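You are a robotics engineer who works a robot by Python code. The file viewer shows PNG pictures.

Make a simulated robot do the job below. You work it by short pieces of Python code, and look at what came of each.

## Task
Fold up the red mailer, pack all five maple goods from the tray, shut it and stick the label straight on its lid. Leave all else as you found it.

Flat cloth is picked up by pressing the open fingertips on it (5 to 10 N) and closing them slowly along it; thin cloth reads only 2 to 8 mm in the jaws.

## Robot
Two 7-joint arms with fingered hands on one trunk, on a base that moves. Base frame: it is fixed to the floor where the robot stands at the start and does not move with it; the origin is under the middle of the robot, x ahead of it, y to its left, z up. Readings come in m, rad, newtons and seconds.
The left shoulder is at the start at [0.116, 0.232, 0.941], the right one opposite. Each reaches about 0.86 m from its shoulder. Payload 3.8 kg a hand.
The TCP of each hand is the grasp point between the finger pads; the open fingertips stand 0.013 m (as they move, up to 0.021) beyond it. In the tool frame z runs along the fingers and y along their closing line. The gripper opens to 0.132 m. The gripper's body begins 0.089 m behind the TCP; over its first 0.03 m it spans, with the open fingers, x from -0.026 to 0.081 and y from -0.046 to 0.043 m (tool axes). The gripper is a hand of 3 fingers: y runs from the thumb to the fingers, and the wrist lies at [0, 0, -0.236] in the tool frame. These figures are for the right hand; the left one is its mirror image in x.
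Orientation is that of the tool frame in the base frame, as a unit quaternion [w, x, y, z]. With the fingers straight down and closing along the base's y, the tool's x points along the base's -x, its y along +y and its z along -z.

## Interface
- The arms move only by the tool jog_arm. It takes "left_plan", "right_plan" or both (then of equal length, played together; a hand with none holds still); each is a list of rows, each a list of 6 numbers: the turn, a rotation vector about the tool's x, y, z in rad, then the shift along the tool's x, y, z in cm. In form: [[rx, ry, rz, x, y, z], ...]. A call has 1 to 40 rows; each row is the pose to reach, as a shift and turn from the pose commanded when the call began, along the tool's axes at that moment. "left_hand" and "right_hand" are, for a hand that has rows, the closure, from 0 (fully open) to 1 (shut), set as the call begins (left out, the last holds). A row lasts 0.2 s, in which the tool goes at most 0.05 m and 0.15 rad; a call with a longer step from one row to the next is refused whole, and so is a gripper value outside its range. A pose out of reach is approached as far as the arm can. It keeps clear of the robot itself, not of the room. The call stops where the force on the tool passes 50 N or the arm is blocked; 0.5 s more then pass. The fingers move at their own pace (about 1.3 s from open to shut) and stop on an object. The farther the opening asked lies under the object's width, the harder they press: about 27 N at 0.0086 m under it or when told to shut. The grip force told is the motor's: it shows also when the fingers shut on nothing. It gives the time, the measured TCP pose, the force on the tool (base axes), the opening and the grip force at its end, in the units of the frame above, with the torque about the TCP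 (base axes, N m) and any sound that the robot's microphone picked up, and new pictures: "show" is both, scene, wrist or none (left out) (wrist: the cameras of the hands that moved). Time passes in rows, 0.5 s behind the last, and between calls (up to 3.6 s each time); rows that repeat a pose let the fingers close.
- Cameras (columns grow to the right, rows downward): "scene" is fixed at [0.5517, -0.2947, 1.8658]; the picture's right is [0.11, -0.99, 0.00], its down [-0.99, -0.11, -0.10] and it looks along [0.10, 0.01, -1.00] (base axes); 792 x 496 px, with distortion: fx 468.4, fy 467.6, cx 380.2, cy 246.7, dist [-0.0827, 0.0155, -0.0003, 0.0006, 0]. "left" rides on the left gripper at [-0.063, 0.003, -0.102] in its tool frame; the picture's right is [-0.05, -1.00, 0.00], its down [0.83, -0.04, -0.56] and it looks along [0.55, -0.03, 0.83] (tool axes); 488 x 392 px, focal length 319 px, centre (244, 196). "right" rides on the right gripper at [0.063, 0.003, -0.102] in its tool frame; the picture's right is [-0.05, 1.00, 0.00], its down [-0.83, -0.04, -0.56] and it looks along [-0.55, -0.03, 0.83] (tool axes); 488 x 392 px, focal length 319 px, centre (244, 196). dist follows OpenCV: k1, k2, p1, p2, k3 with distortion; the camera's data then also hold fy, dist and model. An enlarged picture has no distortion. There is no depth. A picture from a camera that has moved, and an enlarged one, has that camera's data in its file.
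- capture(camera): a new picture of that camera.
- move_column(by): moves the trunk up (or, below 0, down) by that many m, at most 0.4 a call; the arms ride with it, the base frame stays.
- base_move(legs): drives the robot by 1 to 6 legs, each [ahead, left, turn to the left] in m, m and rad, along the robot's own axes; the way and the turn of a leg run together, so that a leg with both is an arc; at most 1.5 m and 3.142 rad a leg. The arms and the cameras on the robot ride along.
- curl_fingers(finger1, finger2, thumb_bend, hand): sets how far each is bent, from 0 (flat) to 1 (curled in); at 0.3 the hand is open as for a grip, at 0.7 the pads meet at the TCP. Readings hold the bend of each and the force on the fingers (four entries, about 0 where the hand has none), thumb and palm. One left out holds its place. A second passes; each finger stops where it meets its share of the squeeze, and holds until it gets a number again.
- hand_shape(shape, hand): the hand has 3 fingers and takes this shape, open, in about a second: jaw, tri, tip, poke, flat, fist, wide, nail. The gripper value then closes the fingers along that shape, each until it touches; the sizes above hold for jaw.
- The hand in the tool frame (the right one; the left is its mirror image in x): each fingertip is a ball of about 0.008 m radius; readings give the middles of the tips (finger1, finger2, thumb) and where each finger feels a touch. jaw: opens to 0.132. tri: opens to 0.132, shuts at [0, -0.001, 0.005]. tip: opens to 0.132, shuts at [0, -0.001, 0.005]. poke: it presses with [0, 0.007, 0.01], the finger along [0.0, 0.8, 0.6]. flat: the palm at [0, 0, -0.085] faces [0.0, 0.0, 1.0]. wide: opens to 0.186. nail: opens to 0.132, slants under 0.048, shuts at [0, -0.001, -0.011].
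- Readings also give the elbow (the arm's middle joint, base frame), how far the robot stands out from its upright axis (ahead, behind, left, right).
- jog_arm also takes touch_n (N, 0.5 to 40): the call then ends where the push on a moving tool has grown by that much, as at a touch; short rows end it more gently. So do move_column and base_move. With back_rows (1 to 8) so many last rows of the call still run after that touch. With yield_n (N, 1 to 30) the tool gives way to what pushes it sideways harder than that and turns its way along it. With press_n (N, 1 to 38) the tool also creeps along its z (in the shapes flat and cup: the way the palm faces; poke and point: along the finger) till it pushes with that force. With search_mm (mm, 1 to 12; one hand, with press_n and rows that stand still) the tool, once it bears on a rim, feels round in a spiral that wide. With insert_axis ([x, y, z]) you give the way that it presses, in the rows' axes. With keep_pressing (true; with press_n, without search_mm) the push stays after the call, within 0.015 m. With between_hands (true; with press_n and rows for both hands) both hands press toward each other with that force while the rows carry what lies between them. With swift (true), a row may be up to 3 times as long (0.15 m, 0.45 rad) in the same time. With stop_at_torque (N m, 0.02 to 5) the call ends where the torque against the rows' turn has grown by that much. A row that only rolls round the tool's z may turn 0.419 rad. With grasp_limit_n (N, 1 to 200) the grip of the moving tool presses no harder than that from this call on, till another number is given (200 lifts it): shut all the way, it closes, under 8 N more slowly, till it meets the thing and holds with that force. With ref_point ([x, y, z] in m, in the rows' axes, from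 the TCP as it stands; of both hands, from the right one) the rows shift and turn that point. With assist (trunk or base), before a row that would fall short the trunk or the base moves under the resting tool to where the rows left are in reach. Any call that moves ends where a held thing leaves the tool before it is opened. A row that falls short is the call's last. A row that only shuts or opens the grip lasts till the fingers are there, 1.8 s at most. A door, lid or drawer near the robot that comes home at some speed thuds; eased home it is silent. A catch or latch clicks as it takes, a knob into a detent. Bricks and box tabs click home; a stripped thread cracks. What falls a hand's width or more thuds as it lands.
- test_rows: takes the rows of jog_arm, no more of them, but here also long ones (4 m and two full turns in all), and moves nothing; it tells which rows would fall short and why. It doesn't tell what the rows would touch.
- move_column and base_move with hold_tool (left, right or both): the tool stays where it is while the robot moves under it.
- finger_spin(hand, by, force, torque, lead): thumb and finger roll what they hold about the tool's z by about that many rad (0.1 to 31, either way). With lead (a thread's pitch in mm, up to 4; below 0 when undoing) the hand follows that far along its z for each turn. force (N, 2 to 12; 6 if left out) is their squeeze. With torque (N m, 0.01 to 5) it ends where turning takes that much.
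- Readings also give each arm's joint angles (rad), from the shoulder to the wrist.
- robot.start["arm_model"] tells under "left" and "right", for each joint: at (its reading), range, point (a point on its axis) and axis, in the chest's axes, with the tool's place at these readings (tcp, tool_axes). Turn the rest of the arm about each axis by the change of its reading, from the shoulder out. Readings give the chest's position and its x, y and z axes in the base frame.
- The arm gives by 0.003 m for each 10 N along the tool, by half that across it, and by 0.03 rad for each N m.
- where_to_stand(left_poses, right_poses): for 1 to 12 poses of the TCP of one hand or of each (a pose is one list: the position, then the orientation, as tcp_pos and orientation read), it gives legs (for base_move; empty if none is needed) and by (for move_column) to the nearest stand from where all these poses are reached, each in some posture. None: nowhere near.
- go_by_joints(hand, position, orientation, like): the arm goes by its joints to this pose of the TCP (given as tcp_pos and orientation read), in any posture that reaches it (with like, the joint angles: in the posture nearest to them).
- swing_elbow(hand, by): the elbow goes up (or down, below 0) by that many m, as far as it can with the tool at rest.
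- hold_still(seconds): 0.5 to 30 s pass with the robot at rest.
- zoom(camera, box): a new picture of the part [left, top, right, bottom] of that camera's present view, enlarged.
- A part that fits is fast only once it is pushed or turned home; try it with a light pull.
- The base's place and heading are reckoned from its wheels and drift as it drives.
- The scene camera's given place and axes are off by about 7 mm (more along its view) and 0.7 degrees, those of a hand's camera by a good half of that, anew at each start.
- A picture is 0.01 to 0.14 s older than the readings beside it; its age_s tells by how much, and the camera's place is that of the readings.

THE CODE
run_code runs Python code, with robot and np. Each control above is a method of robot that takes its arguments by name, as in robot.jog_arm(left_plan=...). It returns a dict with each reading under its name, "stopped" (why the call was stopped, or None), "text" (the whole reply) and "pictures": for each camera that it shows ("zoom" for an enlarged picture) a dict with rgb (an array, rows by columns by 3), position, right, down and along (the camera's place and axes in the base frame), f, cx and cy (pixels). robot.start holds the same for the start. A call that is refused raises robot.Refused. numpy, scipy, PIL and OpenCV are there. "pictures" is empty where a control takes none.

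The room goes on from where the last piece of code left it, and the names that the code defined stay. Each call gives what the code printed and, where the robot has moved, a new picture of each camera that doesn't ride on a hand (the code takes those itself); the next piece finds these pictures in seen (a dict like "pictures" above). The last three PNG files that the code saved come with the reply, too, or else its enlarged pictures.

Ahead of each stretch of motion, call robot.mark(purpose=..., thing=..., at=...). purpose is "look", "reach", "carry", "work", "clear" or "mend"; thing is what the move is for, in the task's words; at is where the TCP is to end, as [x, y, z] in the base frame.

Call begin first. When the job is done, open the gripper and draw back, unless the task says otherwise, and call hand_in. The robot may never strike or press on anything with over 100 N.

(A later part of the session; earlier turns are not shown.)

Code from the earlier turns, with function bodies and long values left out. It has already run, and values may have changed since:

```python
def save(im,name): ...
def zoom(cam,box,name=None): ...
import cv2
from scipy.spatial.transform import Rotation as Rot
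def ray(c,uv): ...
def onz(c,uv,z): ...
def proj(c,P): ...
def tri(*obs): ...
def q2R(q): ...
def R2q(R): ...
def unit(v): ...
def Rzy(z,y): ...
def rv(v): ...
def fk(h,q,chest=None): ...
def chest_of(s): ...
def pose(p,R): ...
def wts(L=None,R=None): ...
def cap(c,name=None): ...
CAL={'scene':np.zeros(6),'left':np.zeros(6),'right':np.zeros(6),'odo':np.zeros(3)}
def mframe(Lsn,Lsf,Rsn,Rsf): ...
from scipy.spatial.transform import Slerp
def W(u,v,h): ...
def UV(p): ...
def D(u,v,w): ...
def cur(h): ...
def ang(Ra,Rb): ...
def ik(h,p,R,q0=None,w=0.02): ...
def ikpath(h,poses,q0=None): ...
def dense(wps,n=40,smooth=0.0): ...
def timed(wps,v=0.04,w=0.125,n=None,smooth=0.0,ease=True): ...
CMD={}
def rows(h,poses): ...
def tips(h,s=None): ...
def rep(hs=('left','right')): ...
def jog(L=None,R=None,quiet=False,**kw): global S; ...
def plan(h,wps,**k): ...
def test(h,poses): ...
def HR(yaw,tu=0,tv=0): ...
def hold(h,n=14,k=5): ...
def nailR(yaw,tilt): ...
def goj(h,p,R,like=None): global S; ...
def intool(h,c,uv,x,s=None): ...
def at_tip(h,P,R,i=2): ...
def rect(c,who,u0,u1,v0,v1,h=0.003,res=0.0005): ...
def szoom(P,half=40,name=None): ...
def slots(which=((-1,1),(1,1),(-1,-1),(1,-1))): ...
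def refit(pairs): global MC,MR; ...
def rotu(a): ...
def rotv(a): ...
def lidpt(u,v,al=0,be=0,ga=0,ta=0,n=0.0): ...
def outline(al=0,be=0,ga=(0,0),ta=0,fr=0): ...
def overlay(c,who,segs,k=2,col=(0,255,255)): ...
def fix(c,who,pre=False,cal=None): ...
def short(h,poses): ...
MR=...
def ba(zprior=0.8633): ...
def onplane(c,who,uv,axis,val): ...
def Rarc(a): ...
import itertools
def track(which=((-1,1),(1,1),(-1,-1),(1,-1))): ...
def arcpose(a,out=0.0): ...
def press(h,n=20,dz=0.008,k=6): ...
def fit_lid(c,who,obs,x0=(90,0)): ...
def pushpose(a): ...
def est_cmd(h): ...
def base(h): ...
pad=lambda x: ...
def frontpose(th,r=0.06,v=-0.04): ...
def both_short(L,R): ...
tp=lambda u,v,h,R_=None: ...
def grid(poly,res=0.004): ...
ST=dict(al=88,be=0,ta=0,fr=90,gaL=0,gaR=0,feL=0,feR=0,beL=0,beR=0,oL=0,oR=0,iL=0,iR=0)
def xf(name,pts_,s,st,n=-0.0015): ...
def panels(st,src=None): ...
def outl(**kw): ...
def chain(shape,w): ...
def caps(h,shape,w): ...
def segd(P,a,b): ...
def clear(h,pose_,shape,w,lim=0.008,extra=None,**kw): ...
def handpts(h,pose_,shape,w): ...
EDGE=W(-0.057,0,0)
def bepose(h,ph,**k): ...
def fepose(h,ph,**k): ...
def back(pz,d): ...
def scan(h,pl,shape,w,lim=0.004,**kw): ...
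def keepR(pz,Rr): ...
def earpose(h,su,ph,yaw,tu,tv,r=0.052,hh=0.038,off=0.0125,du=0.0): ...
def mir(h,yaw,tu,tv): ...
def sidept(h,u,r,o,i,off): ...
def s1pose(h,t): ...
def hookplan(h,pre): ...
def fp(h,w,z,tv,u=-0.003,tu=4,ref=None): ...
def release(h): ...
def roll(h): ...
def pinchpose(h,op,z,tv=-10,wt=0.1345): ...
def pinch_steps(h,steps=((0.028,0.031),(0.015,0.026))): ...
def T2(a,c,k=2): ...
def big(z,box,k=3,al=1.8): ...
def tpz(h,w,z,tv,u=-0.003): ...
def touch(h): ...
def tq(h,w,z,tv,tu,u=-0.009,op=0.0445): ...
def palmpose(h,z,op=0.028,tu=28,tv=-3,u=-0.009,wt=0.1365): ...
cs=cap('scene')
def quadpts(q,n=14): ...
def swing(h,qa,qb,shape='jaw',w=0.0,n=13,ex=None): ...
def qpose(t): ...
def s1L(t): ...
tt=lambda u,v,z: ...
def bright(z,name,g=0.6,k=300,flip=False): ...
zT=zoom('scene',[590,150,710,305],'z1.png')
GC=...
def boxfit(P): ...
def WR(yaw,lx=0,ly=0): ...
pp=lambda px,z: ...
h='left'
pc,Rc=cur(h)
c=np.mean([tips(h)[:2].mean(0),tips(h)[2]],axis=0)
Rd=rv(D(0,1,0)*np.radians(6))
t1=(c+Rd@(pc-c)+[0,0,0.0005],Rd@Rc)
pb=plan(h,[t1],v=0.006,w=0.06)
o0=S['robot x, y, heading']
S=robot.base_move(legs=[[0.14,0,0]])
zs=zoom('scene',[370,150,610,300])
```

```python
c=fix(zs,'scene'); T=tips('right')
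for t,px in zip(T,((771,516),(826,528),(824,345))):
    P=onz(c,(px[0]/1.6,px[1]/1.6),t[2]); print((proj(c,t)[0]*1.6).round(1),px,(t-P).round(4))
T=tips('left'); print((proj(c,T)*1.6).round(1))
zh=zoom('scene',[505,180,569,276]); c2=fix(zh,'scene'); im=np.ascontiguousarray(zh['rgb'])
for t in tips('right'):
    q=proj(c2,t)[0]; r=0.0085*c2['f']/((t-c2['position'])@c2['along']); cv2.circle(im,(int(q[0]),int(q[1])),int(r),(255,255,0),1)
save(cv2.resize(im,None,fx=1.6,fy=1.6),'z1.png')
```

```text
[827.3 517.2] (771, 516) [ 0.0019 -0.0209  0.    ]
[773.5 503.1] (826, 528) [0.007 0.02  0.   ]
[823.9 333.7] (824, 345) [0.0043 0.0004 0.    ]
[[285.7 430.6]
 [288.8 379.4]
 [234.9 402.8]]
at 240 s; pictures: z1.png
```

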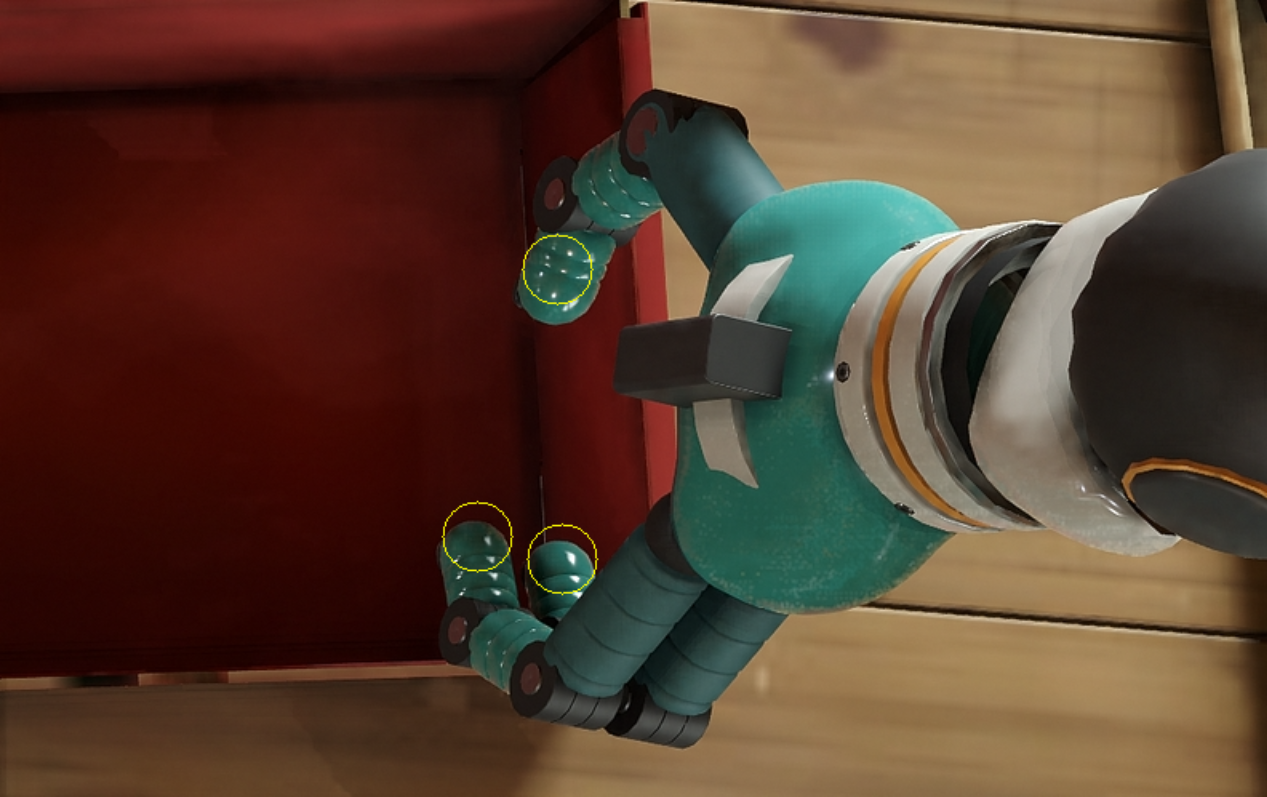

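```python
CAL['odo2']=CAL['odo2']+np.array([0.0043,0.0004,0])
pp=lambda px,z:onplane(zs,'scene',(px[0]/1.6,px[1]/1.6),2,z)[:2]
refit([((0.0805,0.1228),pp((254,187),0.077)),((0.0805,-0.1228),pp((879,168),0.077)),((-0.083,0),pp((557,592),0.073))])
c=fix(zT,'scene'); G={k:boxfit([onz(c,px,z) for px in pts_]) for k,(pts_,z) in GC.items()}
TR=[onz(c,px,0.878) for px in ((235,35),(488,17),(550,466),(286,483))]
for k,g in G.items(): print(k,g['c'].round(4),round(g['L'],4),round(g['Wd'],4),round(g['a'],1))
ST.update(al=87,fr=88,be=0)
z2=zoom('scene',[370,120,610,280]); save(cv2.resize(overlay(z2,'scene',outl(),k=1),None,fx=1.5,fy=1.5),'z1.png')
EDGE0=EDGE.copy(); print(UV(EDGE))
c=fix(cs,'scene'); stw=[onz(c,px,0.934) for px in ((284,199),(335,226),(311,270),(259,243))]
labw=[np.array([*p,0.936])+[0.0043,0.0004,0] for p in ((0.6913,-0.0927),(0.6638,-0.1638),(0.5576,-0.1221),(0.5852,-0.0508))]
def standpts():
    top=quadpts([UV(p) for p in stw]); return np.vstack([top*[1,1,0]+[0,0,z] for z in np.linspace(0,0.074,8)]+[quadpts([UV(p) for p in labw])])
EX={'stand':standpts()}
```

```text
shift [ 0.1408 -0.0098] turn 0.31620915930239085 res 0.004879549234042926
MC [ 0.7263 -0.4833  0.864 ] yaw 6.756005079243178
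sugar [ 0.6833 -0.8862  0.884 ] 0.0845 0.0501 88.9
candy [ 0.8008 -0.8979  0.885 ] 0.0983 0.0529 17.0
toffee [ 0.7547 -0.8276  0.883 ] 0.0504 0.0398 7.8
fudge [ 0.8537 -0.8067  0.882 ] 0.0996 0.0307 24.2
tea [ 0.8975 -0.9059  0.886 ] 0.049 0.0408 84.1
[-0.2095  0.0146  0.    ]
at 240 s; pictures: z1.png
```

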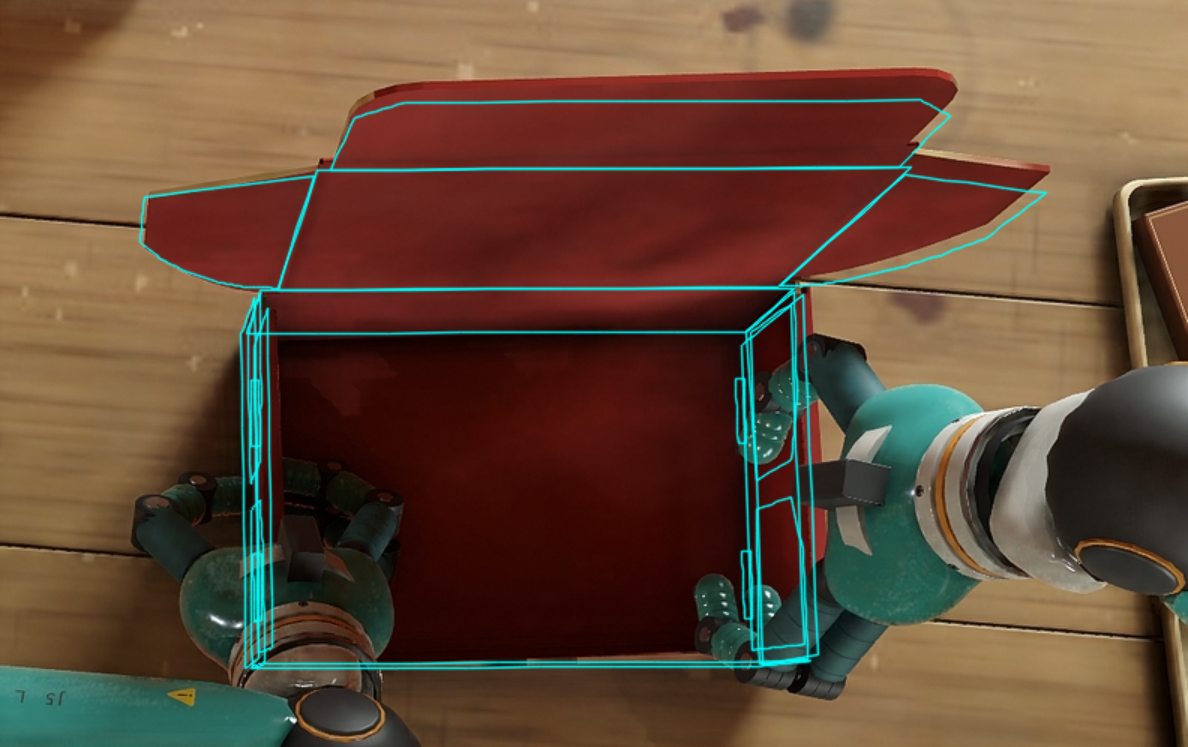

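```python
pp=lambda px,z:onplane(zs,'scene',(px[0]/1.6,px[1]/1.6),2,z)[:2]
refit([((0.0805,0.1228),pp((254,187),0.077)),((0.0805,-0.1228),pp((879,168),0.077)),((-0.083,0),pp((577,592),0.073))])
ST.update(al=86); EX={'stand':standpts()}
save(cv2.resize(overlay(z2,'scene',outl(),k=1),None,fx=1.5,fy=1.5),'z1.png')
rep()
print('open jaw',clear('right',cur('right'),'jaw',0.132,lim=0.02))
h='left'; p,R=base(h)
PARK=(W(-0.07,0.20,0.15),mir(h,0,20,10))
pl_=plan(h,[fp(h,0.093,0.04,-5,u=-0.006,tu=34,ref=np.array([0,0.0265,-0.011])),fp(h,0.093,0.11,0,u=-0.03,tu=26,ref=np.array([0,0.0265,-0.011])),PARK],v=0.03,smooth=0.012)
print(len(pl_),short(h,pl_)); scan(h,pl_,'nail',0.036,lim=0.004,extra=EX)
h='right'; g=G['sugar']; pre=(np.array([g['c'][0],g['c'][1],0.95]),WR(g['a']))
pr=plan(h,[(cur(h)[0]+[-0.01,-0.10,0.0],WR(91,0,10)),(pre[0]+[0,0.06,0.02],WR(g['a'],0,3)),pre],v=0.045,smooth=0.03)
print(len(pr),short(h,pr)); scan(h,pr,'jaw',0.08,lim=0.015)
```

```text
shift [-0.     -0.0031] turn 1.0109016620656184 res 0.0016132183632591628
MC [ 0.7267 -0.4863  0.864 ] yaw 7.766906741308796
t 239.9 stopped None
  > left_touch: [[-0.0141, 0.0075, -0.009], [0.0092, 0.0056, -0.0073], [0.0015, -0.0033, -0.0097]]
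left uvh [0.004  0.1199 0.0126] F [-1.3061  0.7837  5.2   ] T [-0.12, 0.15, -0.01] w 0.0069 gf 15.7 ff [5.4, 7.7, 0.1, 0.0, 13.7, 2.2] q [1.042, 0.761, -1.143, 2.164, 0.468, -1.74, -0.075]
    tips [[-0.0133, 0.1066, 0.0125], [0.0058, 0.1063, 0.028], [-0.0027, 0.1283, 0.0233]]
right uvh [-0.0288 -0.0751  0.1114] F [-0.0135 -0.0991 -0.4   ] T [0.0, 0.01, 0.01] w 0.0505 gf 0.2 ff [0.0, 0.0, 0.0, 0.0, 0.0, 0.0] q [1.302, 0.846, -0.915, 1.826, 1.524, -1.503, -1.92]
    tips [[-0.0641, -0.0828, 0.1168], [-0.0591, -0.0608, 0.1242], [0.0041, -0.0837, 0.1218]]
open jaw {}
8 False
9 False
at 240 s; pictures: scene, z1.png
```

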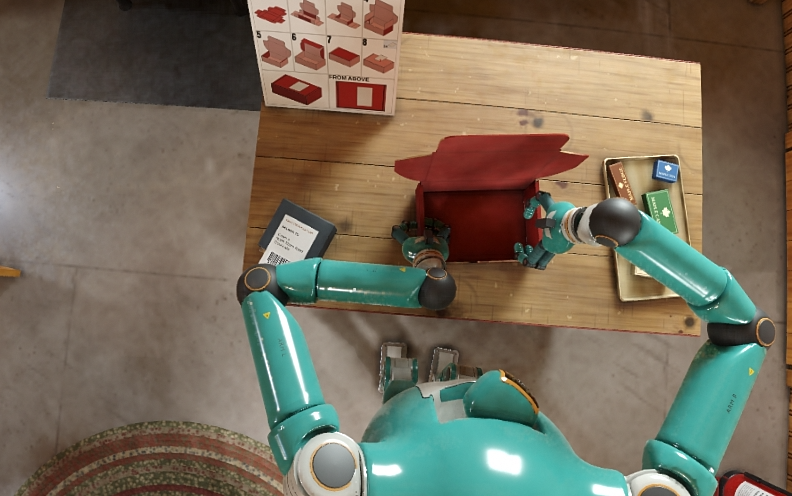

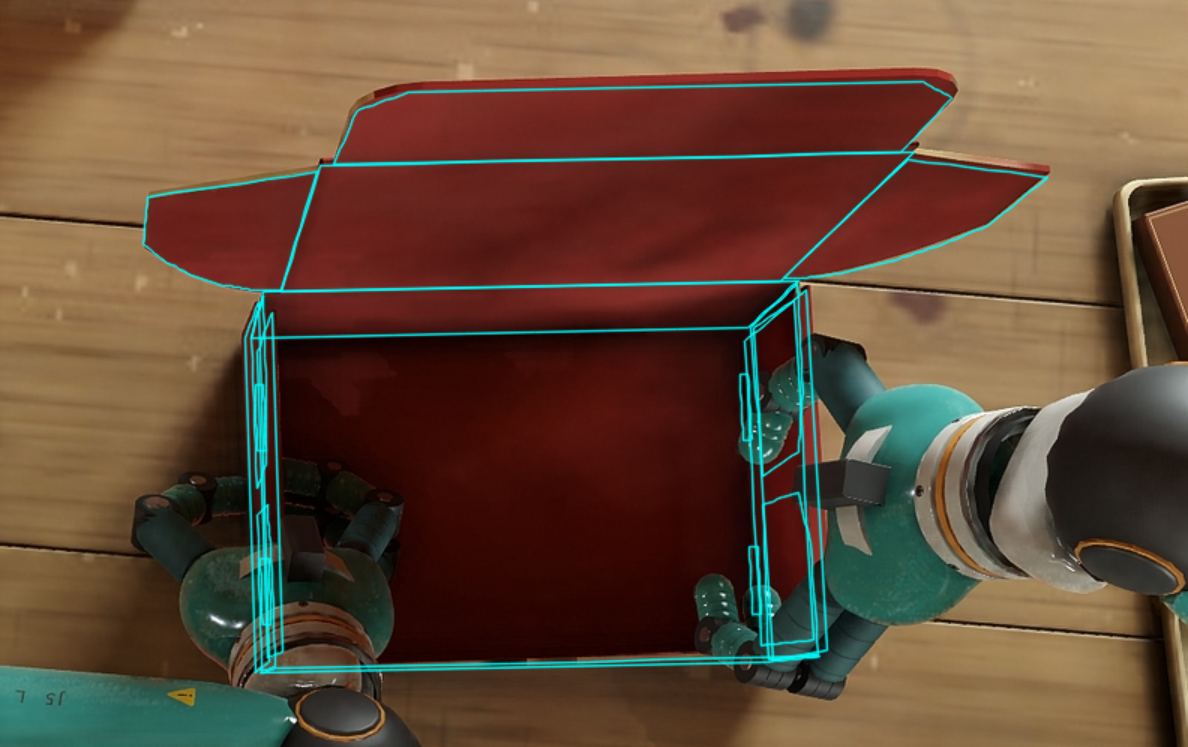

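```python
robot.mark(purpose='reach',thing='maple sugar',at=[float(g['c'][0]),float(g['c'][1]),0.885])
S=robot.hand_shape(shape='jaw',hand='right')
jog(L=[base('left')]+pl_,R=pr,left_hand=0.72,right_hand=0.43,grasp_limit_n=200)
print(S['right_fingertips'],S['right_tcp_pos'])
cr1=cap('right','r.png')
```

```text
t 243.9 stopped None
  > left joints allow a turn about the tool's z of: [2.967, -3.142]
  > right joints allow a turn about the tool's z of: [5.411, -0.349]
left uvh [-0.0723  0.1997  0.1502] F [-0.1576  0.3243 -0.1   ] T [0.0, 0.01, 0.0] w 0.0365 gf 0.0 ff [0.0, 0.0, 0.1, 0.0, 0.0, 0.0] q [1.084, 1.29, -0.663, 2.473, 1.361, -1.578, -0.054]
    tips [[-0.0873, 0.1748, 0.1591], [-0.0653, 0.1768, 0.1676], [-0.0758, 0.2294, 0.1573]]
right uvh [-0.0978 -0.3881  0.0898] F [-0.1711  0.2252  0.1   ] T [-0.04, -0.02, -0.01] w 0.0753 gf 0.0 ff [0.0, 0.1, 0.0, 0.0, 0.0, 0.0] q [1.012, 1.461, -0.826, 1.822, 1.588, -1.555, -2.529]
    tips [[-0.1458, -0.3939, 0.0852], [-0.1397, -0.3694, 0.0848], [-0.0508, -0.3958, 0.0857]]
[[0.0132, 0.0465, 0.0045], [-0.012, 0.0443, 0.005], [0.0003, -0.0477, 0.0042]] [0.6822, -0.8841, 0.9501]
at 244 s; pictures: scene, r.png
```

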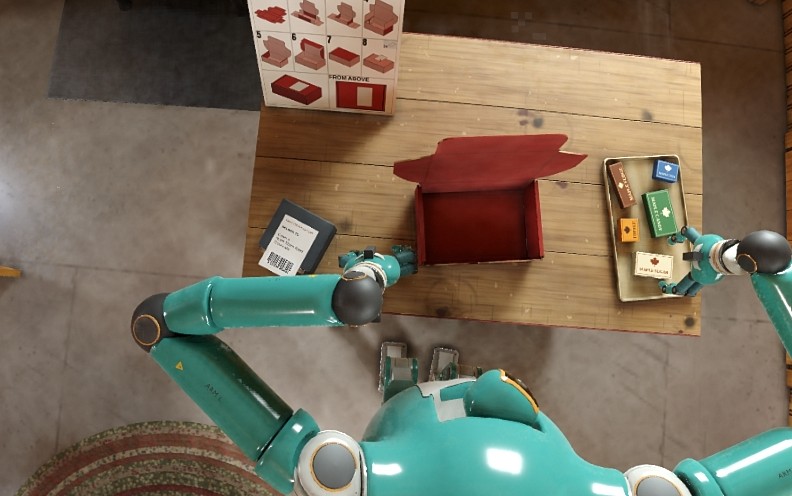

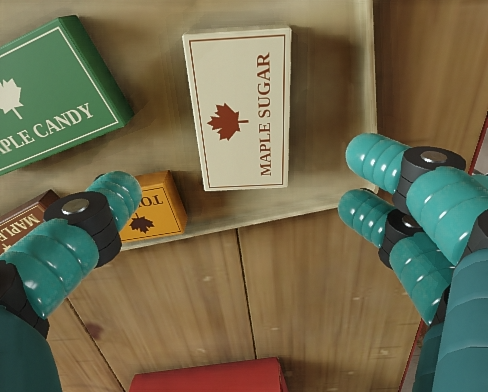

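```python
cR=fix(cr1,'right'); cS=fix(zT,'scene')
Ps=[]
for a,b_ in zip(GC['sugar'][0],((204,191),(182,35),(291,27),(287,187))):
    P,e=tri((cS,a),(cR,b_)); Ps.append(P); print(P.round(4),e)
print(boxfit(Ps))
for z in (0.880,0.884,0.888): print(z,boxfit([onz(cR,px,z) for px in ((204,191),(182,35),(291,27),(287,187))]))
P,e=tri((cS,(485,266)),(cR,(57,16))); print('candy near right',P,e)
P,e=tri((cS,(411,280)),(cR,(121,126))); print('candy near left',P,e)
P,e=tri((cS,(395,282)),(cR,(133,114))); print('candy near left foot',P,e)
P,e=tri((cS,(299,296)),(cR,(183,234))); print('toffee',P,e)
```

```text
[ 0.7089 -0.846   0.882 ] [0.0006, 0.0006]
[ 0.7076 -0.9321  0.8796] [0.0006, 0.0006]
[ 0.6572 -0.9314  0.8789] [0.0016, 0.0016]
[ 0.658  -0.8448  0.881 ] [0.0006, 0.0006]
{'c': array([ 0.6829, -0.8886,  0.8804]), 'L': np.float64(0.08639379795100605), 'Wd': np.float64(0.050666040304134026), 'a': np.float64(89.17294905650375)}
0.88 {'c': array([ 0.6822, -0.8883,  0.88  ]), 'L': np.float64(0.08753374058694217), 'Wd': np.float64(0.05127774321406206), 'a': np.float64(89.19567411990629)}
0.884 {'c': array([ 0.682 , -0.8897,  0.884 ]), 'L': np.float64(0.08543242177670768), 'Wd': np.float64(0.05004677918076959), 'a': np.float64(89.19567411990631)}
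0.888 {'c': array([ 0.6819, -0.8912,  0.888 ]), 'L': np.float64(0.08333110296647323), 'Wd': np.float64(0.04881581514747713), 'a': np.float64(89.19567411990631)}
candy near right [ 0.7639 -0.9434  0.8761] [0.0006, 0.0006]
candy near left [ 0.7475 -0.8899  0.8801] [0.0007, 0.0007]
candy near left foot [ 0.7476 -0.8899  0.8606] [0.0003, 0.0003]
toffee [ 0.7271 -0.8122  0.8813] [0.0004, 0.0004]
at 244 s; pictures: none, as the robot has not moved
```

```python
h='right'
def clos(w): return float(np.clip(1-w/0.132,0,1))
gp=(np.array([0.6825,-0.8885,0.8785]),WR(89.1))
pl=plan(h,[gp],v=0.025); print(len(pl),short(h,pl))
jog(R=pl,right_hand=clos(0.068))
if not S['stopped'] and abs(S['right_ft_force'][2])<3:
    jog(R=[base(h)],right_hand=1.0,grasp_limit_n=12)
cr=cap('right','r.png')
```

```text
5 False
t 245.4 stopped None
  > right_touch: [-, [-0.0106, 0.0436, 0.0146], -]
  > right joints allow a turn about the tool's z of: [5.585, -0.349]
right uvh [-0.0976 -0.3924  0.0205] F [0.3918 0.653  1.    ] T [0.03, 0.04, 0.0] w 0.0676 gf 0.1 ff [0.1, 1.1, 0.0, 0.0, 0.0, 0.0] q [0.923, 1.401, -0.911, 1.782, 1.491, -1.415, -2.545]
    tips [[-0.1412, -0.3974, 0.0156], [-0.1372, -0.3735, 0.0151], [-0.0554, -0.3989, 0.0166]]
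t 246.9 stopped None
  > left_mean force: [0.15, 0.13, 0.12]
  > right_mean force: [-0.55, 0.07, 0.91]
  > right_touch: [[0.0115, 0.0238, 0.0049], [-0.011, 0.0272, 0.0098], [-0.0002, -0.0249, 0.004]]
  > right joints allow a turn about the tool's z of: [5.585, -0.349]
right uvh [-0.0978 -0.3924  0.0206] F [0.3108 0.0585 1.    ] T [-0.01, 0.07, -0.01] w 0.0456 gf 11.8 ff [2.7, 4.0, 0.0, 0.0, 5.2, 0.1] q [0.923, 1.401, -0.909, 1.78, 1.492, -1.415, -2.545]
    tips [[-0.1294, -0.3989, 0.0156], [-0.1253, -0.3766, 0.0142], [-0.0652, -0.3977, 0.0168]]
at 247 s; pictures: scene, r.png
```

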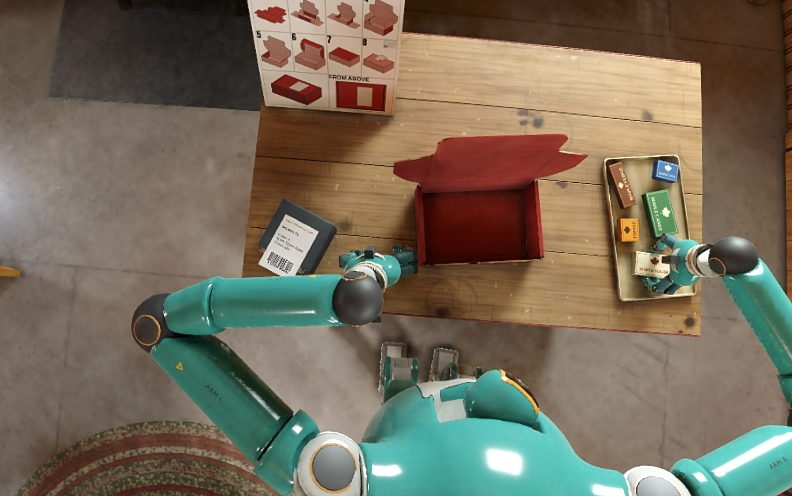

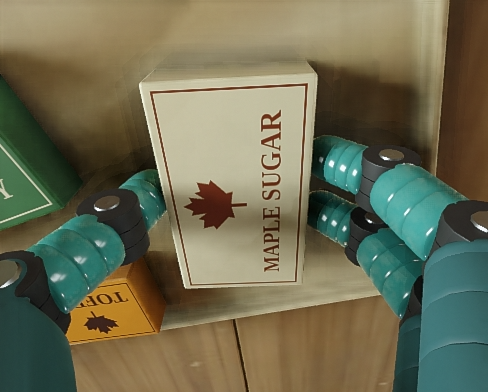

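```python
YB=np.degrees(np.arctan2(MR[1,0],MR[0,0]))
def carry(h,place,hup=0.118,via=None,v=0.045):
    p,R=base(h); pp_,Rp=place; sl=Slerp([0,1],Rot.from_matrix([R,Rp])); a=UV(p); b=UV(pp_)
    wps=[(p+[0,0,0.035],R),(W(min(a[0],0.03)*0.6+b[0]*0.4-0.01,-0.26,hup-0.012),sl(0.45).as_matrix()),(W(b[0]-0.006,min(b[1]-0.03,-0.14),hup+0.006),sl(0.85).as_matrix()),(W(b[0],b[1],hup-0.008),Rp)]
    pl=plan(h,wps+[(pp_+[0,0,0.03],Rp)],v=v,w=0.135,smooth=0.015,ease=True)
    return pl[:-1]+timed([pl[-2],(pp_+[0,0,0.03],Rp),place],v=0.02,ease=False)[:-1]+[(pp_+[0,0,0.004],Rp),place]
def objclear(h,pl,dims,off=(0,0,0),lim=0.008):
    PN=panels(ST); g=np.array(list(itertools.product(*[np.linspace(-d/2,d/2,n) for d,n in zip(dims,(7,5,2))])))+off
    for i,(p,R) in enumerate(pl):
        Q=np.array([UV(x) for x in p+g@R.T]); o={k:round(float(np.min(np.linalg.norm(P[:,None]-Q[None],axis=2))),4) for k,P in PN.items()}
        o={k:v for k,v in o.items() if v<lim}
        if o: print(' obj row',i,o)
place=(W(0.004,-0.052,0.020),WR(YB+90))
pl=carry(h,place); print(len(pl),short(h,pl)); scan(h,pl,'jaw',0.05,lim=0.008); objclear(h,pl,(0.086,0.05,0.02),(0,0,0.006))
for p,R in pl: print(UV(p).round(3))
```

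```text
15 False
[-0.098 -0.392  0.038]
[-0.093 -0.369  0.062]
[-0.084 -0.33   0.078]
[-0.074 -0.291  0.094]
[-0.063 -0.252  0.107]
[-0.042 -0.214  0.113]
[-0.022 -0.177  0.119]
[-0.003 -0.138  0.123]
[ 0.001 -0.096  0.117]
[ 0.004 -0.054  0.108]
[ 0.004 -0.052  0.069]
[ 0.004 -0.052  0.053]
[ 0.004 -0.052  0.036]
[ 0.004 -0.052  0.024]
[ 0.004 -0.052  0.02 ]
at 247 s; pictures: scene
```

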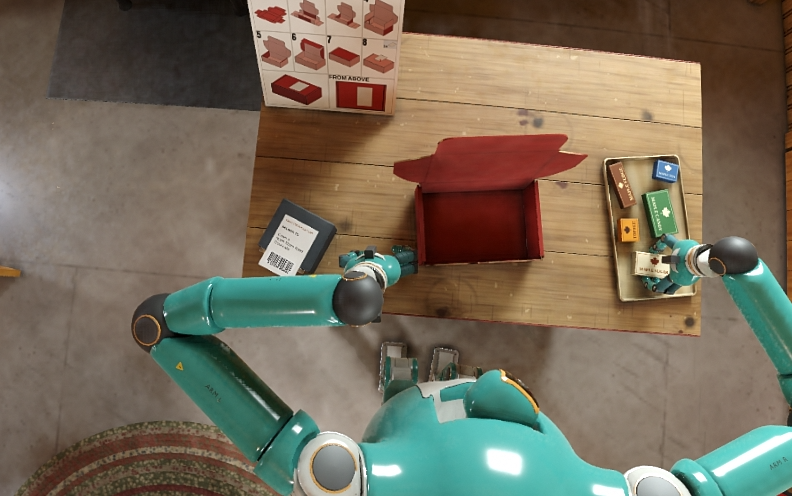

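```python
def carry(h,place,hup=0.118,v=0.045):
    p,R=base(h); pp_,Rp=place; sl=Slerp([0,1],Rot.from_matrix([R,Rp])); a=UV(p); b=UV(pp_)
    wps=[(p+[0,0,0.035],R),(W(min(a[0],0.03)*0.6+b[0]*0.4-0.01,-0.26,hup-0.012),sl(0.5).as_matrix()),(W(b[0]-0.006,min(b[1]-0.03,-0.14),hup+0.006),sl(0.9).as_matrix()),(W(b[0],b[1],hup-0.010),Rp)]
    pl=plan(h,wps,v=v,w=0.135,smooth=0.012,ease=True)
    return pl+timed([pl[-1],(pp_+[0,0,0.008],Rp)],v=0.027,ease=False)+[(pp_+[0,0,0.002],Rp),place]
pl=carry(h,place); print(len(pl),short(h,pl))
robot.mark(purpose='carry',thing='maple sugar',at=place[0].tolist())
jog(R=pl)
cr=cap('right','r.png'); z1=zoom('scene',[400,160,600,285],'z1.png')
```

```text
16 False
t 250.7 stopped None
  > right_touch: [[0.0106, 0.024, 0.0053], [-0.0122, 0.0241, 0.0045], [0.0001, -0.026, 0.0041]]
  > right joints allow a turn about the tool's z of: [5.236, -0.873]
right uvh [ 0.0035 -0.051   0.0199] F [-0.4909 -0.6395 -0.6   ] T [0.02, -0.07, 0.0] w 0.0446 gf 11.6 ff [5.6, 5.3, 0.0, 0.0, 10.9, 0.0] q [1.36, 0.541, -1.115, 1.491, 1.309, -1.616, -2.117]
    tips [[-0.0267, -0.0625, 0.0148], [-0.0265, -0.0399, 0.0158], [0.0356, -0.0508, 0.0166]]
at 251 s; pictures: scene, r.png, z1.png
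```

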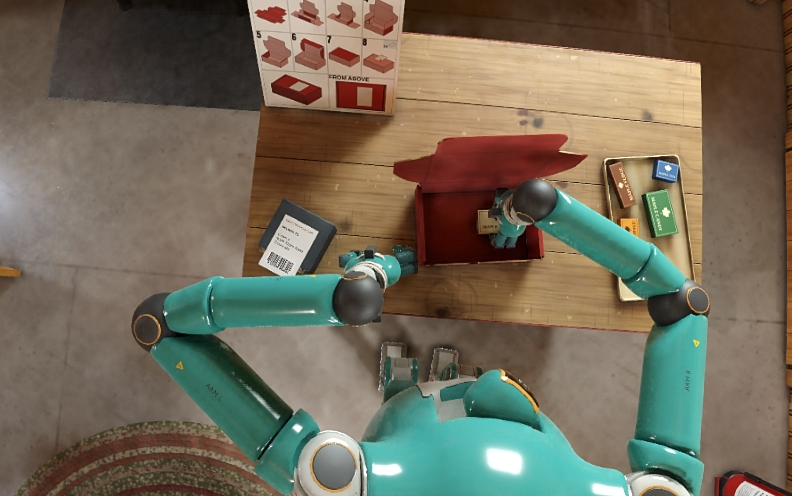

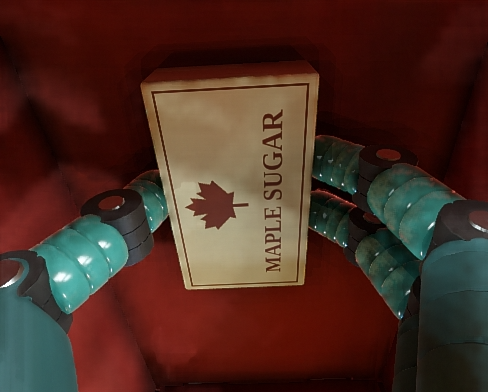

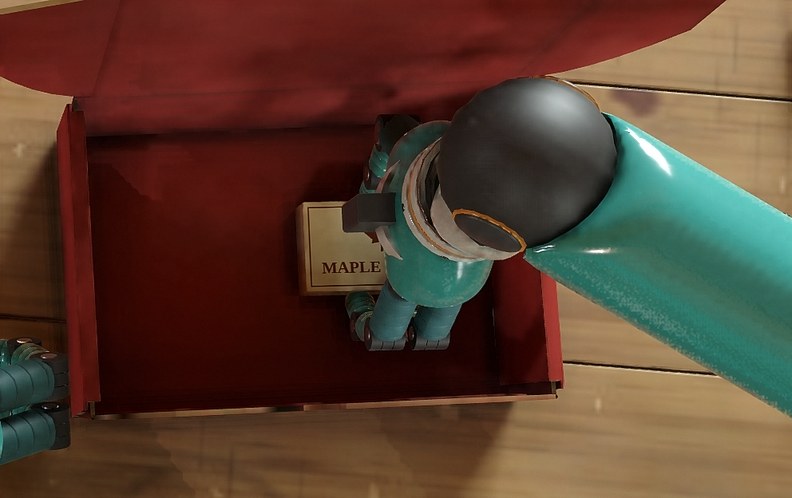

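```python
def fetch(h,pre,hup=0.112,v=0.046,down=0.0015):
    p,R=base(h); a=UV(p); pp_,Rp=pre; sl=Slerp([0,1],Rot.from_matrix([R,Rp])); b=UV(pp_)
    wps=[(W(a[0],a[1],hup-0.012),R),(W(a[0]-0.008,min(a[1]-0.04,-0.15),hup+0.004),sl(0.3).as_matrix()),(W(min(0.01,b[0]),-0.26,hup),sl(0.65).as_matrix()),pre]
    return [(p-[0,0,down],R)]+timed([(p-[0,0,down],R)]+wps,v=v,w=0.135,smooth=0.012)
g=G['candy']; pre=(np.array([0.8005,-0.900,0.935]),WR(17))
pl=fetch(h,pre); print(len(pl),short(h,pl)); scan(h,pl,'jaw',0.066,lim=0.006)
robot.mark(purpose='reach',thing='maple candy',at=[0.8005,-0.900,0.881])
jog(R=pl,right_hand=clos(0.066))
cr2=cap('right','r.png')
```

```text
15 False
t 254.1 stopped None
  > right joints allow a turn about the tool's z of: [4.538, -1.396]
right uvh [ 0.0171 -0.4195  0.073 ] F [-0.2567  0.3378  0.1   ] T [0.0, -0.02, -0.01] w 0.065 gf 0.0 ff [0.1, 0.0, 0.0, 0.0, 0.1, 0.1] q [1.199, 1.119, -0.885, 1.218, 1.436, -1.634, -1.562]
    tips [[-0.0012, -0.3806, 0.0687], [0.0222, -0.3773, 0.0683], [0.0248, -0.4606, 0.0695]]
at 254 s; pictures: scene, r.png
```

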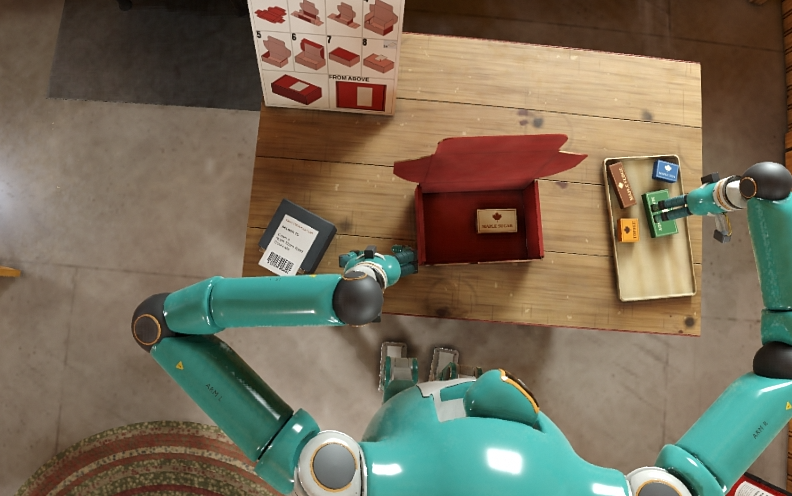

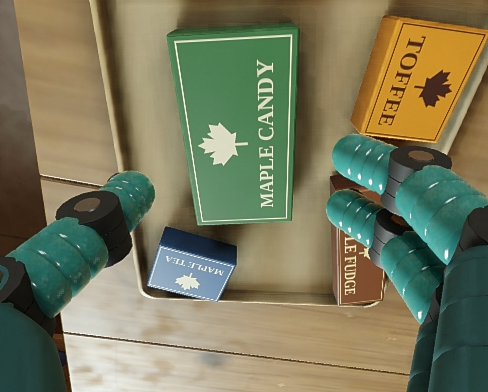

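```python
cR=fix(cr2,'right'); Ps=[]
for a,b_ in zip(GC['candy'][0],((292,221),(198,226),(167,42),(298,35))):
    P,e=tri((cS,a),(cR,b_)); Ps.append(P); print(P.round(4),e)
print(boxfit(Ps)); print(boxfit([onz(cR,px,0.884) for px in ((292,221),(198,226),(167,42),(298,35))]))
zTea=zoom('right',[120,205,260,318]); bright(zTea,'z1.png',g=0.8,k=280)
zTs=zoom('scene',[640,148,700,192]); bright(zTs,'z2.png',g=0.8,k=280)
```

```text
[ 0.8385 -0.8585  0.8835] [0.0017, 0.0017]
[ 0.8564 -0.9102  0.8816] [0.001, 0.001]
[ 0.7617 -0.9393  0.8818] [0.0004, 0.0004]
[ 0.7456 -0.8874  0.8838] [0.0006, 0.0006]
{'c': array([ 0.8005, -0.8988,  0.8827]), 'L': np.float64(0.09814727879125028), 'Wd': np.float64(0.054548438560251274), 'a': np.float64(17.550060124478033)}
{'c': array([ 0.7988, -0.8986,  0.884 ]), 'L': np.float64(0.09626980255667837), 'Wd': np.float64(0.05395826106867321), 'a': np.float64(17.709188917927158)}
at 254 s; pictures: z1.png, z2.png
```

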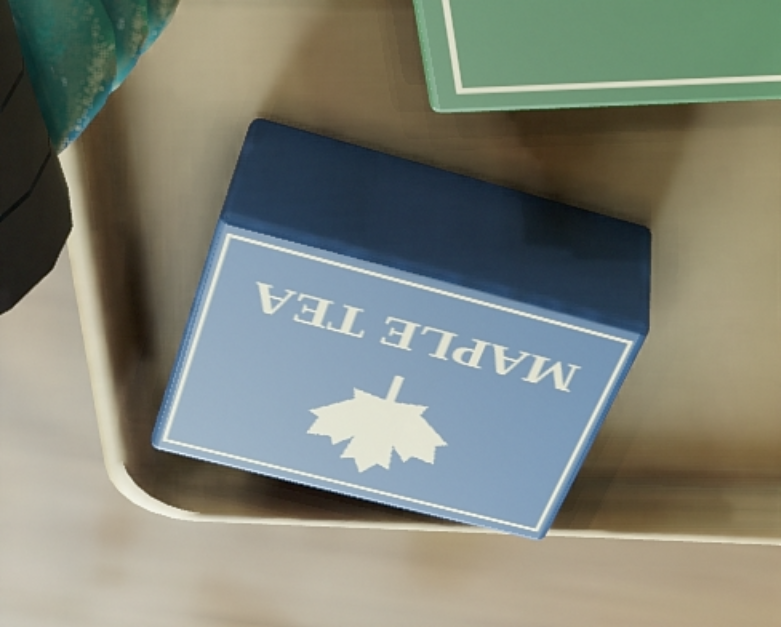

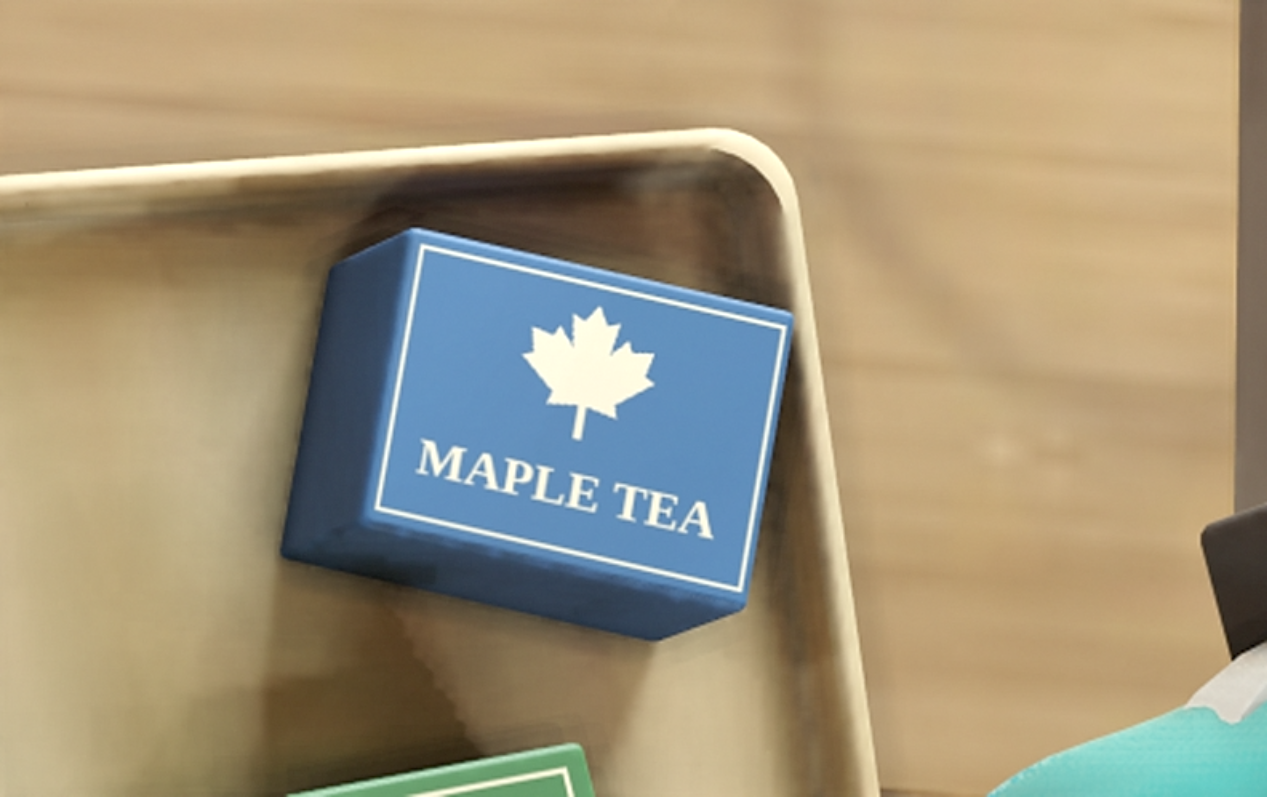

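```python
a_=fix(zTs,'scene'); b2=fix(zTea,'right'); s=lambda p:(p[0]/1.6,p[1]/1.6)
TEA=[]
for nm,p,q in (('far left',(414,228),(542,540)),('far right',(795,313),(152,445)),('near right',(747,605),(220,222)),('near left',(364,519),(648,333)),('foot near right',(655,641),(256,119)),('foot near left',(281,555),(651,229)),('rim corner',(765,158),(128,495))):
    P,e=tri((a_,s(p)),(b2,s(q))); print(nm,P.round(4),e); TEA.append(P)
print(boxfit(TEA[:4]))
for z in (0.872,0.876,0.880):
    print(z,'right rim inner: scene',onz(a_,s((800,330)),z).round(4),onz(a_,s((855,700)),z).round(4),'hand',onz(b2,s((118,440)),z).round(4),onz(b2,s((84,200)),z).round(4))
    print(z,'far rim inner: scene',onz(a_,s((650,152)),z).round(4),onz(a_,s((100,190)),z).round(4),'hand',onz(b2,s((220,513)),z).round(4),onz(b2,s((700,533)),z).round(4))
gp=(np.array([0.8000,-0.8988,0.8805]),WR(17.6))
pl=plan(h,[gp],v=0.022); jog(R=pl)
if not S['stopped'] and abs(S['right_ft_force'][2])<3: jog(R=[base(h)],right_hand=1.0,grasp_limit_n=12)
cr=cap('right','r.png')
```

```text
far left [ 0.9202 -0.8853  0.8824] [0.0012, 0.0012]
far right [ 0.9153 -0.9348  0.8814] [0.0009, 0.0009]
near right [ 0.8767 -0.9306  0.8815] [0.0008, 0.0008]
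near left [ 0.8815 -0.8809  0.8823] [0.0013, 0.0013]
foot near right [ 0.8762 -0.9303  0.864 ] [0.0008, 0.0008]
foot near left [ 0.8812 -0.8809  0.8649] [0.0013, 0.0013]
rim corner [ 0.94   -0.9383  0.8696] [0.0003, 0.0003]
{'c': array([ 0.8984, -0.9079,  0.8819]), 'L': np.float64(0.04987688059423629), 'Wd': np.float64(0.03887698001547108), 'a': np.float64(84.11732291313713)}
0.872 right rim inner: scene [ 0.9171 -0.9426  0.872 ] [ 0.8695 -0.9518  0.872 ] hand [ 0.926  -0.9398  0.872 ] [ 0.8855 -0.9469  0.872 ]
0.872 far rim inner: scene [ 0.9383 -0.9223  0.872 ] [ 0.9253 -0.8522  0.872 ] hand [ 0.9371 -0.9255  0.872 ] [ 0.9251 -0.8622  0.872 ]
0.876 right rim inner: scene [ 0.9157 -0.94    0.876 ] [ 0.8683 -0.9492  0.876 ] hand [ 0.9211 -0.9391  0.876 ] [ 0.8817 -0.946   0.876 ]
0.876 far rim inner: scene [ 0.9368 -0.9198  0.876 ] [ 0.9238 -0.8499  0.876 ] hand [ 0.9319 -0.9252  0.876 ] [ 0.9202 -0.8635  0.876 ]
0.88 right rim inner: scene [ 0.9142 -0.9374  0.88  ] [ 0.867  -0.9466  0.88  ] hand [ 0.9162 -0.9385  0.88  ] [ 0.8778 -0.9452  0.88  ]
0.88 far rim inner: scene [ 0.9353 -0.9173  0.88  ] [ 0.9224 -0.8477  0.88  ] hand [ 0.9267 -0.9249  0.88  ] [ 0.9153 -0.8649  0.88  ]
t 255.2 stopped None
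  > right_touch: [-, [-0.0125, 0.0425, 0.0142], -]
  > right joints allow a turn about the tool's z of: [4.538, -1.396]
right uvh [ 0.0156 -0.4185  0.0188] F [0.7206 0.1036 3.2   ] T [0.13, -0.02, -0.04] w 0.0646 gf 0.1 ff [0.0, 2.2, 0.0, 0.0, 0.0, 0.1] q [1.124, 1.073, -0.899, 1.194, 1.396, -1.541, -1.573]
    tips [[-0.0026, -0.3796, 0.0144], [0.0214, -0.3765, 0.0141], [0.0233, -0.4596, 0.0153]]
at 255 s; pictures: scene, r.png
```

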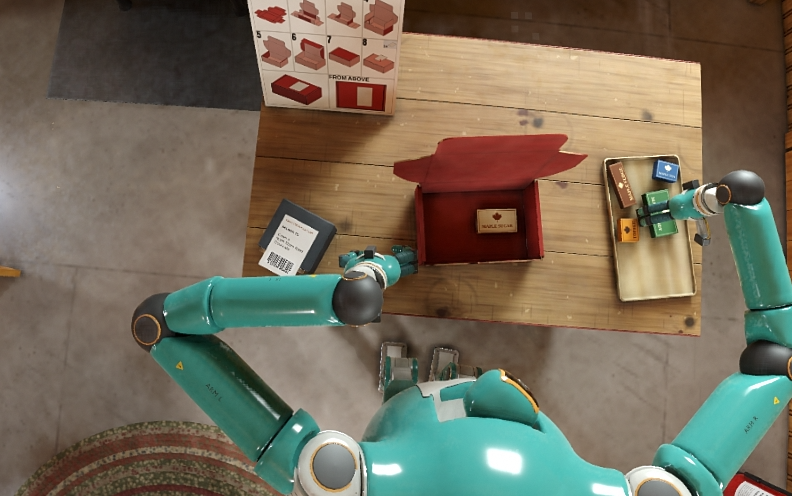

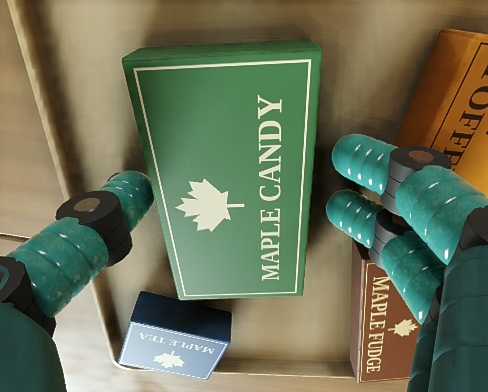

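```python
p,R=base(h); jog(R=[(p+[0,0,0.002],R)],right_hand=1.0,grasp_limit_n=12)
cr=cap('right','r.png')
place=(W(0.004,0.048,0.0195),WR(YB+90))
pl=carry(h,place); print(len(pl),short(h,pl)); scan(h,pl,'jaw',0.054,lim=0.006,extra={'lh':handpts('left',cur('left'),'nail',0.036)}); objclear(h,pl,(0.098,0.054,0.02),(0,0,0.006))
```

```text
t 255.8 stopped None
  > right_touch: [[0.0115, 0.0284, 0.0056], -, [0.0001, -0.0272, 0.0036]]
  > right joints allow a turn about the tool's z of: [4.538, -1.396]
right uvh [ 0.0153 -0.4186  0.0193] F [ 0.2972 -0.0405  0.9   ] T [-0.02, 0.0, 0.02] w 0.0534 gf 0.1 ff [0.5, 0.2, 0.0, 0.0, 0.7, 0.1] q [1.124, 1.075, -0.899, 1.197, 1.396, -1.545, -1.569]
    tips [[-0.0023, -0.3858, 0.0152], [0.0219, -0.3814, 0.0144], [0.0212, -0.4541, 0.0157]]
21 False
at 256 s; pictures: scene, r.png
```

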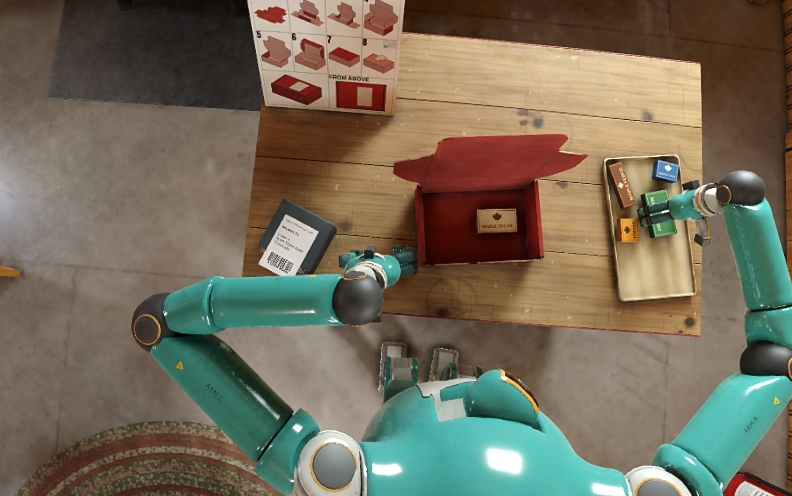

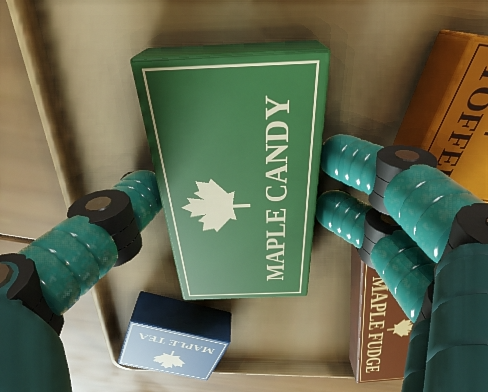

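```python
jog(R=[base(h)],right_hand=1.0,grasp_limit_n=12)
if S['right_grip_force']>8:
    place=(W(0.004,0.049,0.0185),WR(YB+90)); pl=carry(h,place)
    robot.mark(purpose='carry',thing='maple candy',at=place[0].tolist())
    jog(R=pl)
cr=cap('right','r.png'); z1=zoom('scene',[400,160,600,285],'z1.png')
```

```text
t 256.5 stopped None
  > left_mean force: [-0.41, 0.08, -0.19]
  > right_mean force: [0.09, -0.18, 0.09]
  > right_touch: [[0.0118, 0.029, 0.0046], [-0.0107, 0.0282, 0.0046], [0.0, -0.0262, 0.0038]]
  > right joints allow a turn about the tool's z of: [4.538, -1.396]
right uvh [ 0.0159 -0.4187  0.0198] F [-0.1576  0.3243  0.1   ] T [0.02, 0.0, -0.01] w 0.0501 gf 11.6 ff [5.3, 5.0, 0.1, 0.0, 10.4, 0.0] q [1.126, 1.075, -0.899, 1.197, 1.395, -1.545, -1.569]
    tips [[-0.0013, -0.3869, 0.0148], [0.0221, -0.3844, 0.015], [0.0213, -0.4522, 0.0159]]
t 261.3 stopped None
  > right_touch: [[0.0123, 0.028, 0.0056], [-0.0105, 0.0277, 0.0057], [-0.0007, -0.0281, 0.0043]]
  > right joints allow a turn about the tool's z of: [5.236, -0.873]
right uvh [0.0037 0.0497 0.0188] F [ 0.2972 -0.0405  0.5   ] T [-0.02, 0.01, 0.04] w 0.0496 gf 12.4 ff [5.9, 5.2, 0.0, 0.0, 11.3, 0.0] q [1.463, 0.288, -1.173, 1.29, 1.307, -1.59, -2.03]
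    tips [[-0.0296, 0.0376, 0.0133], [-0.0291, 0.0617, 0.0139], [0.0376, 0.0494, 0.0151]]
at 261 s; pictures: scene, r.png, z1.png
```

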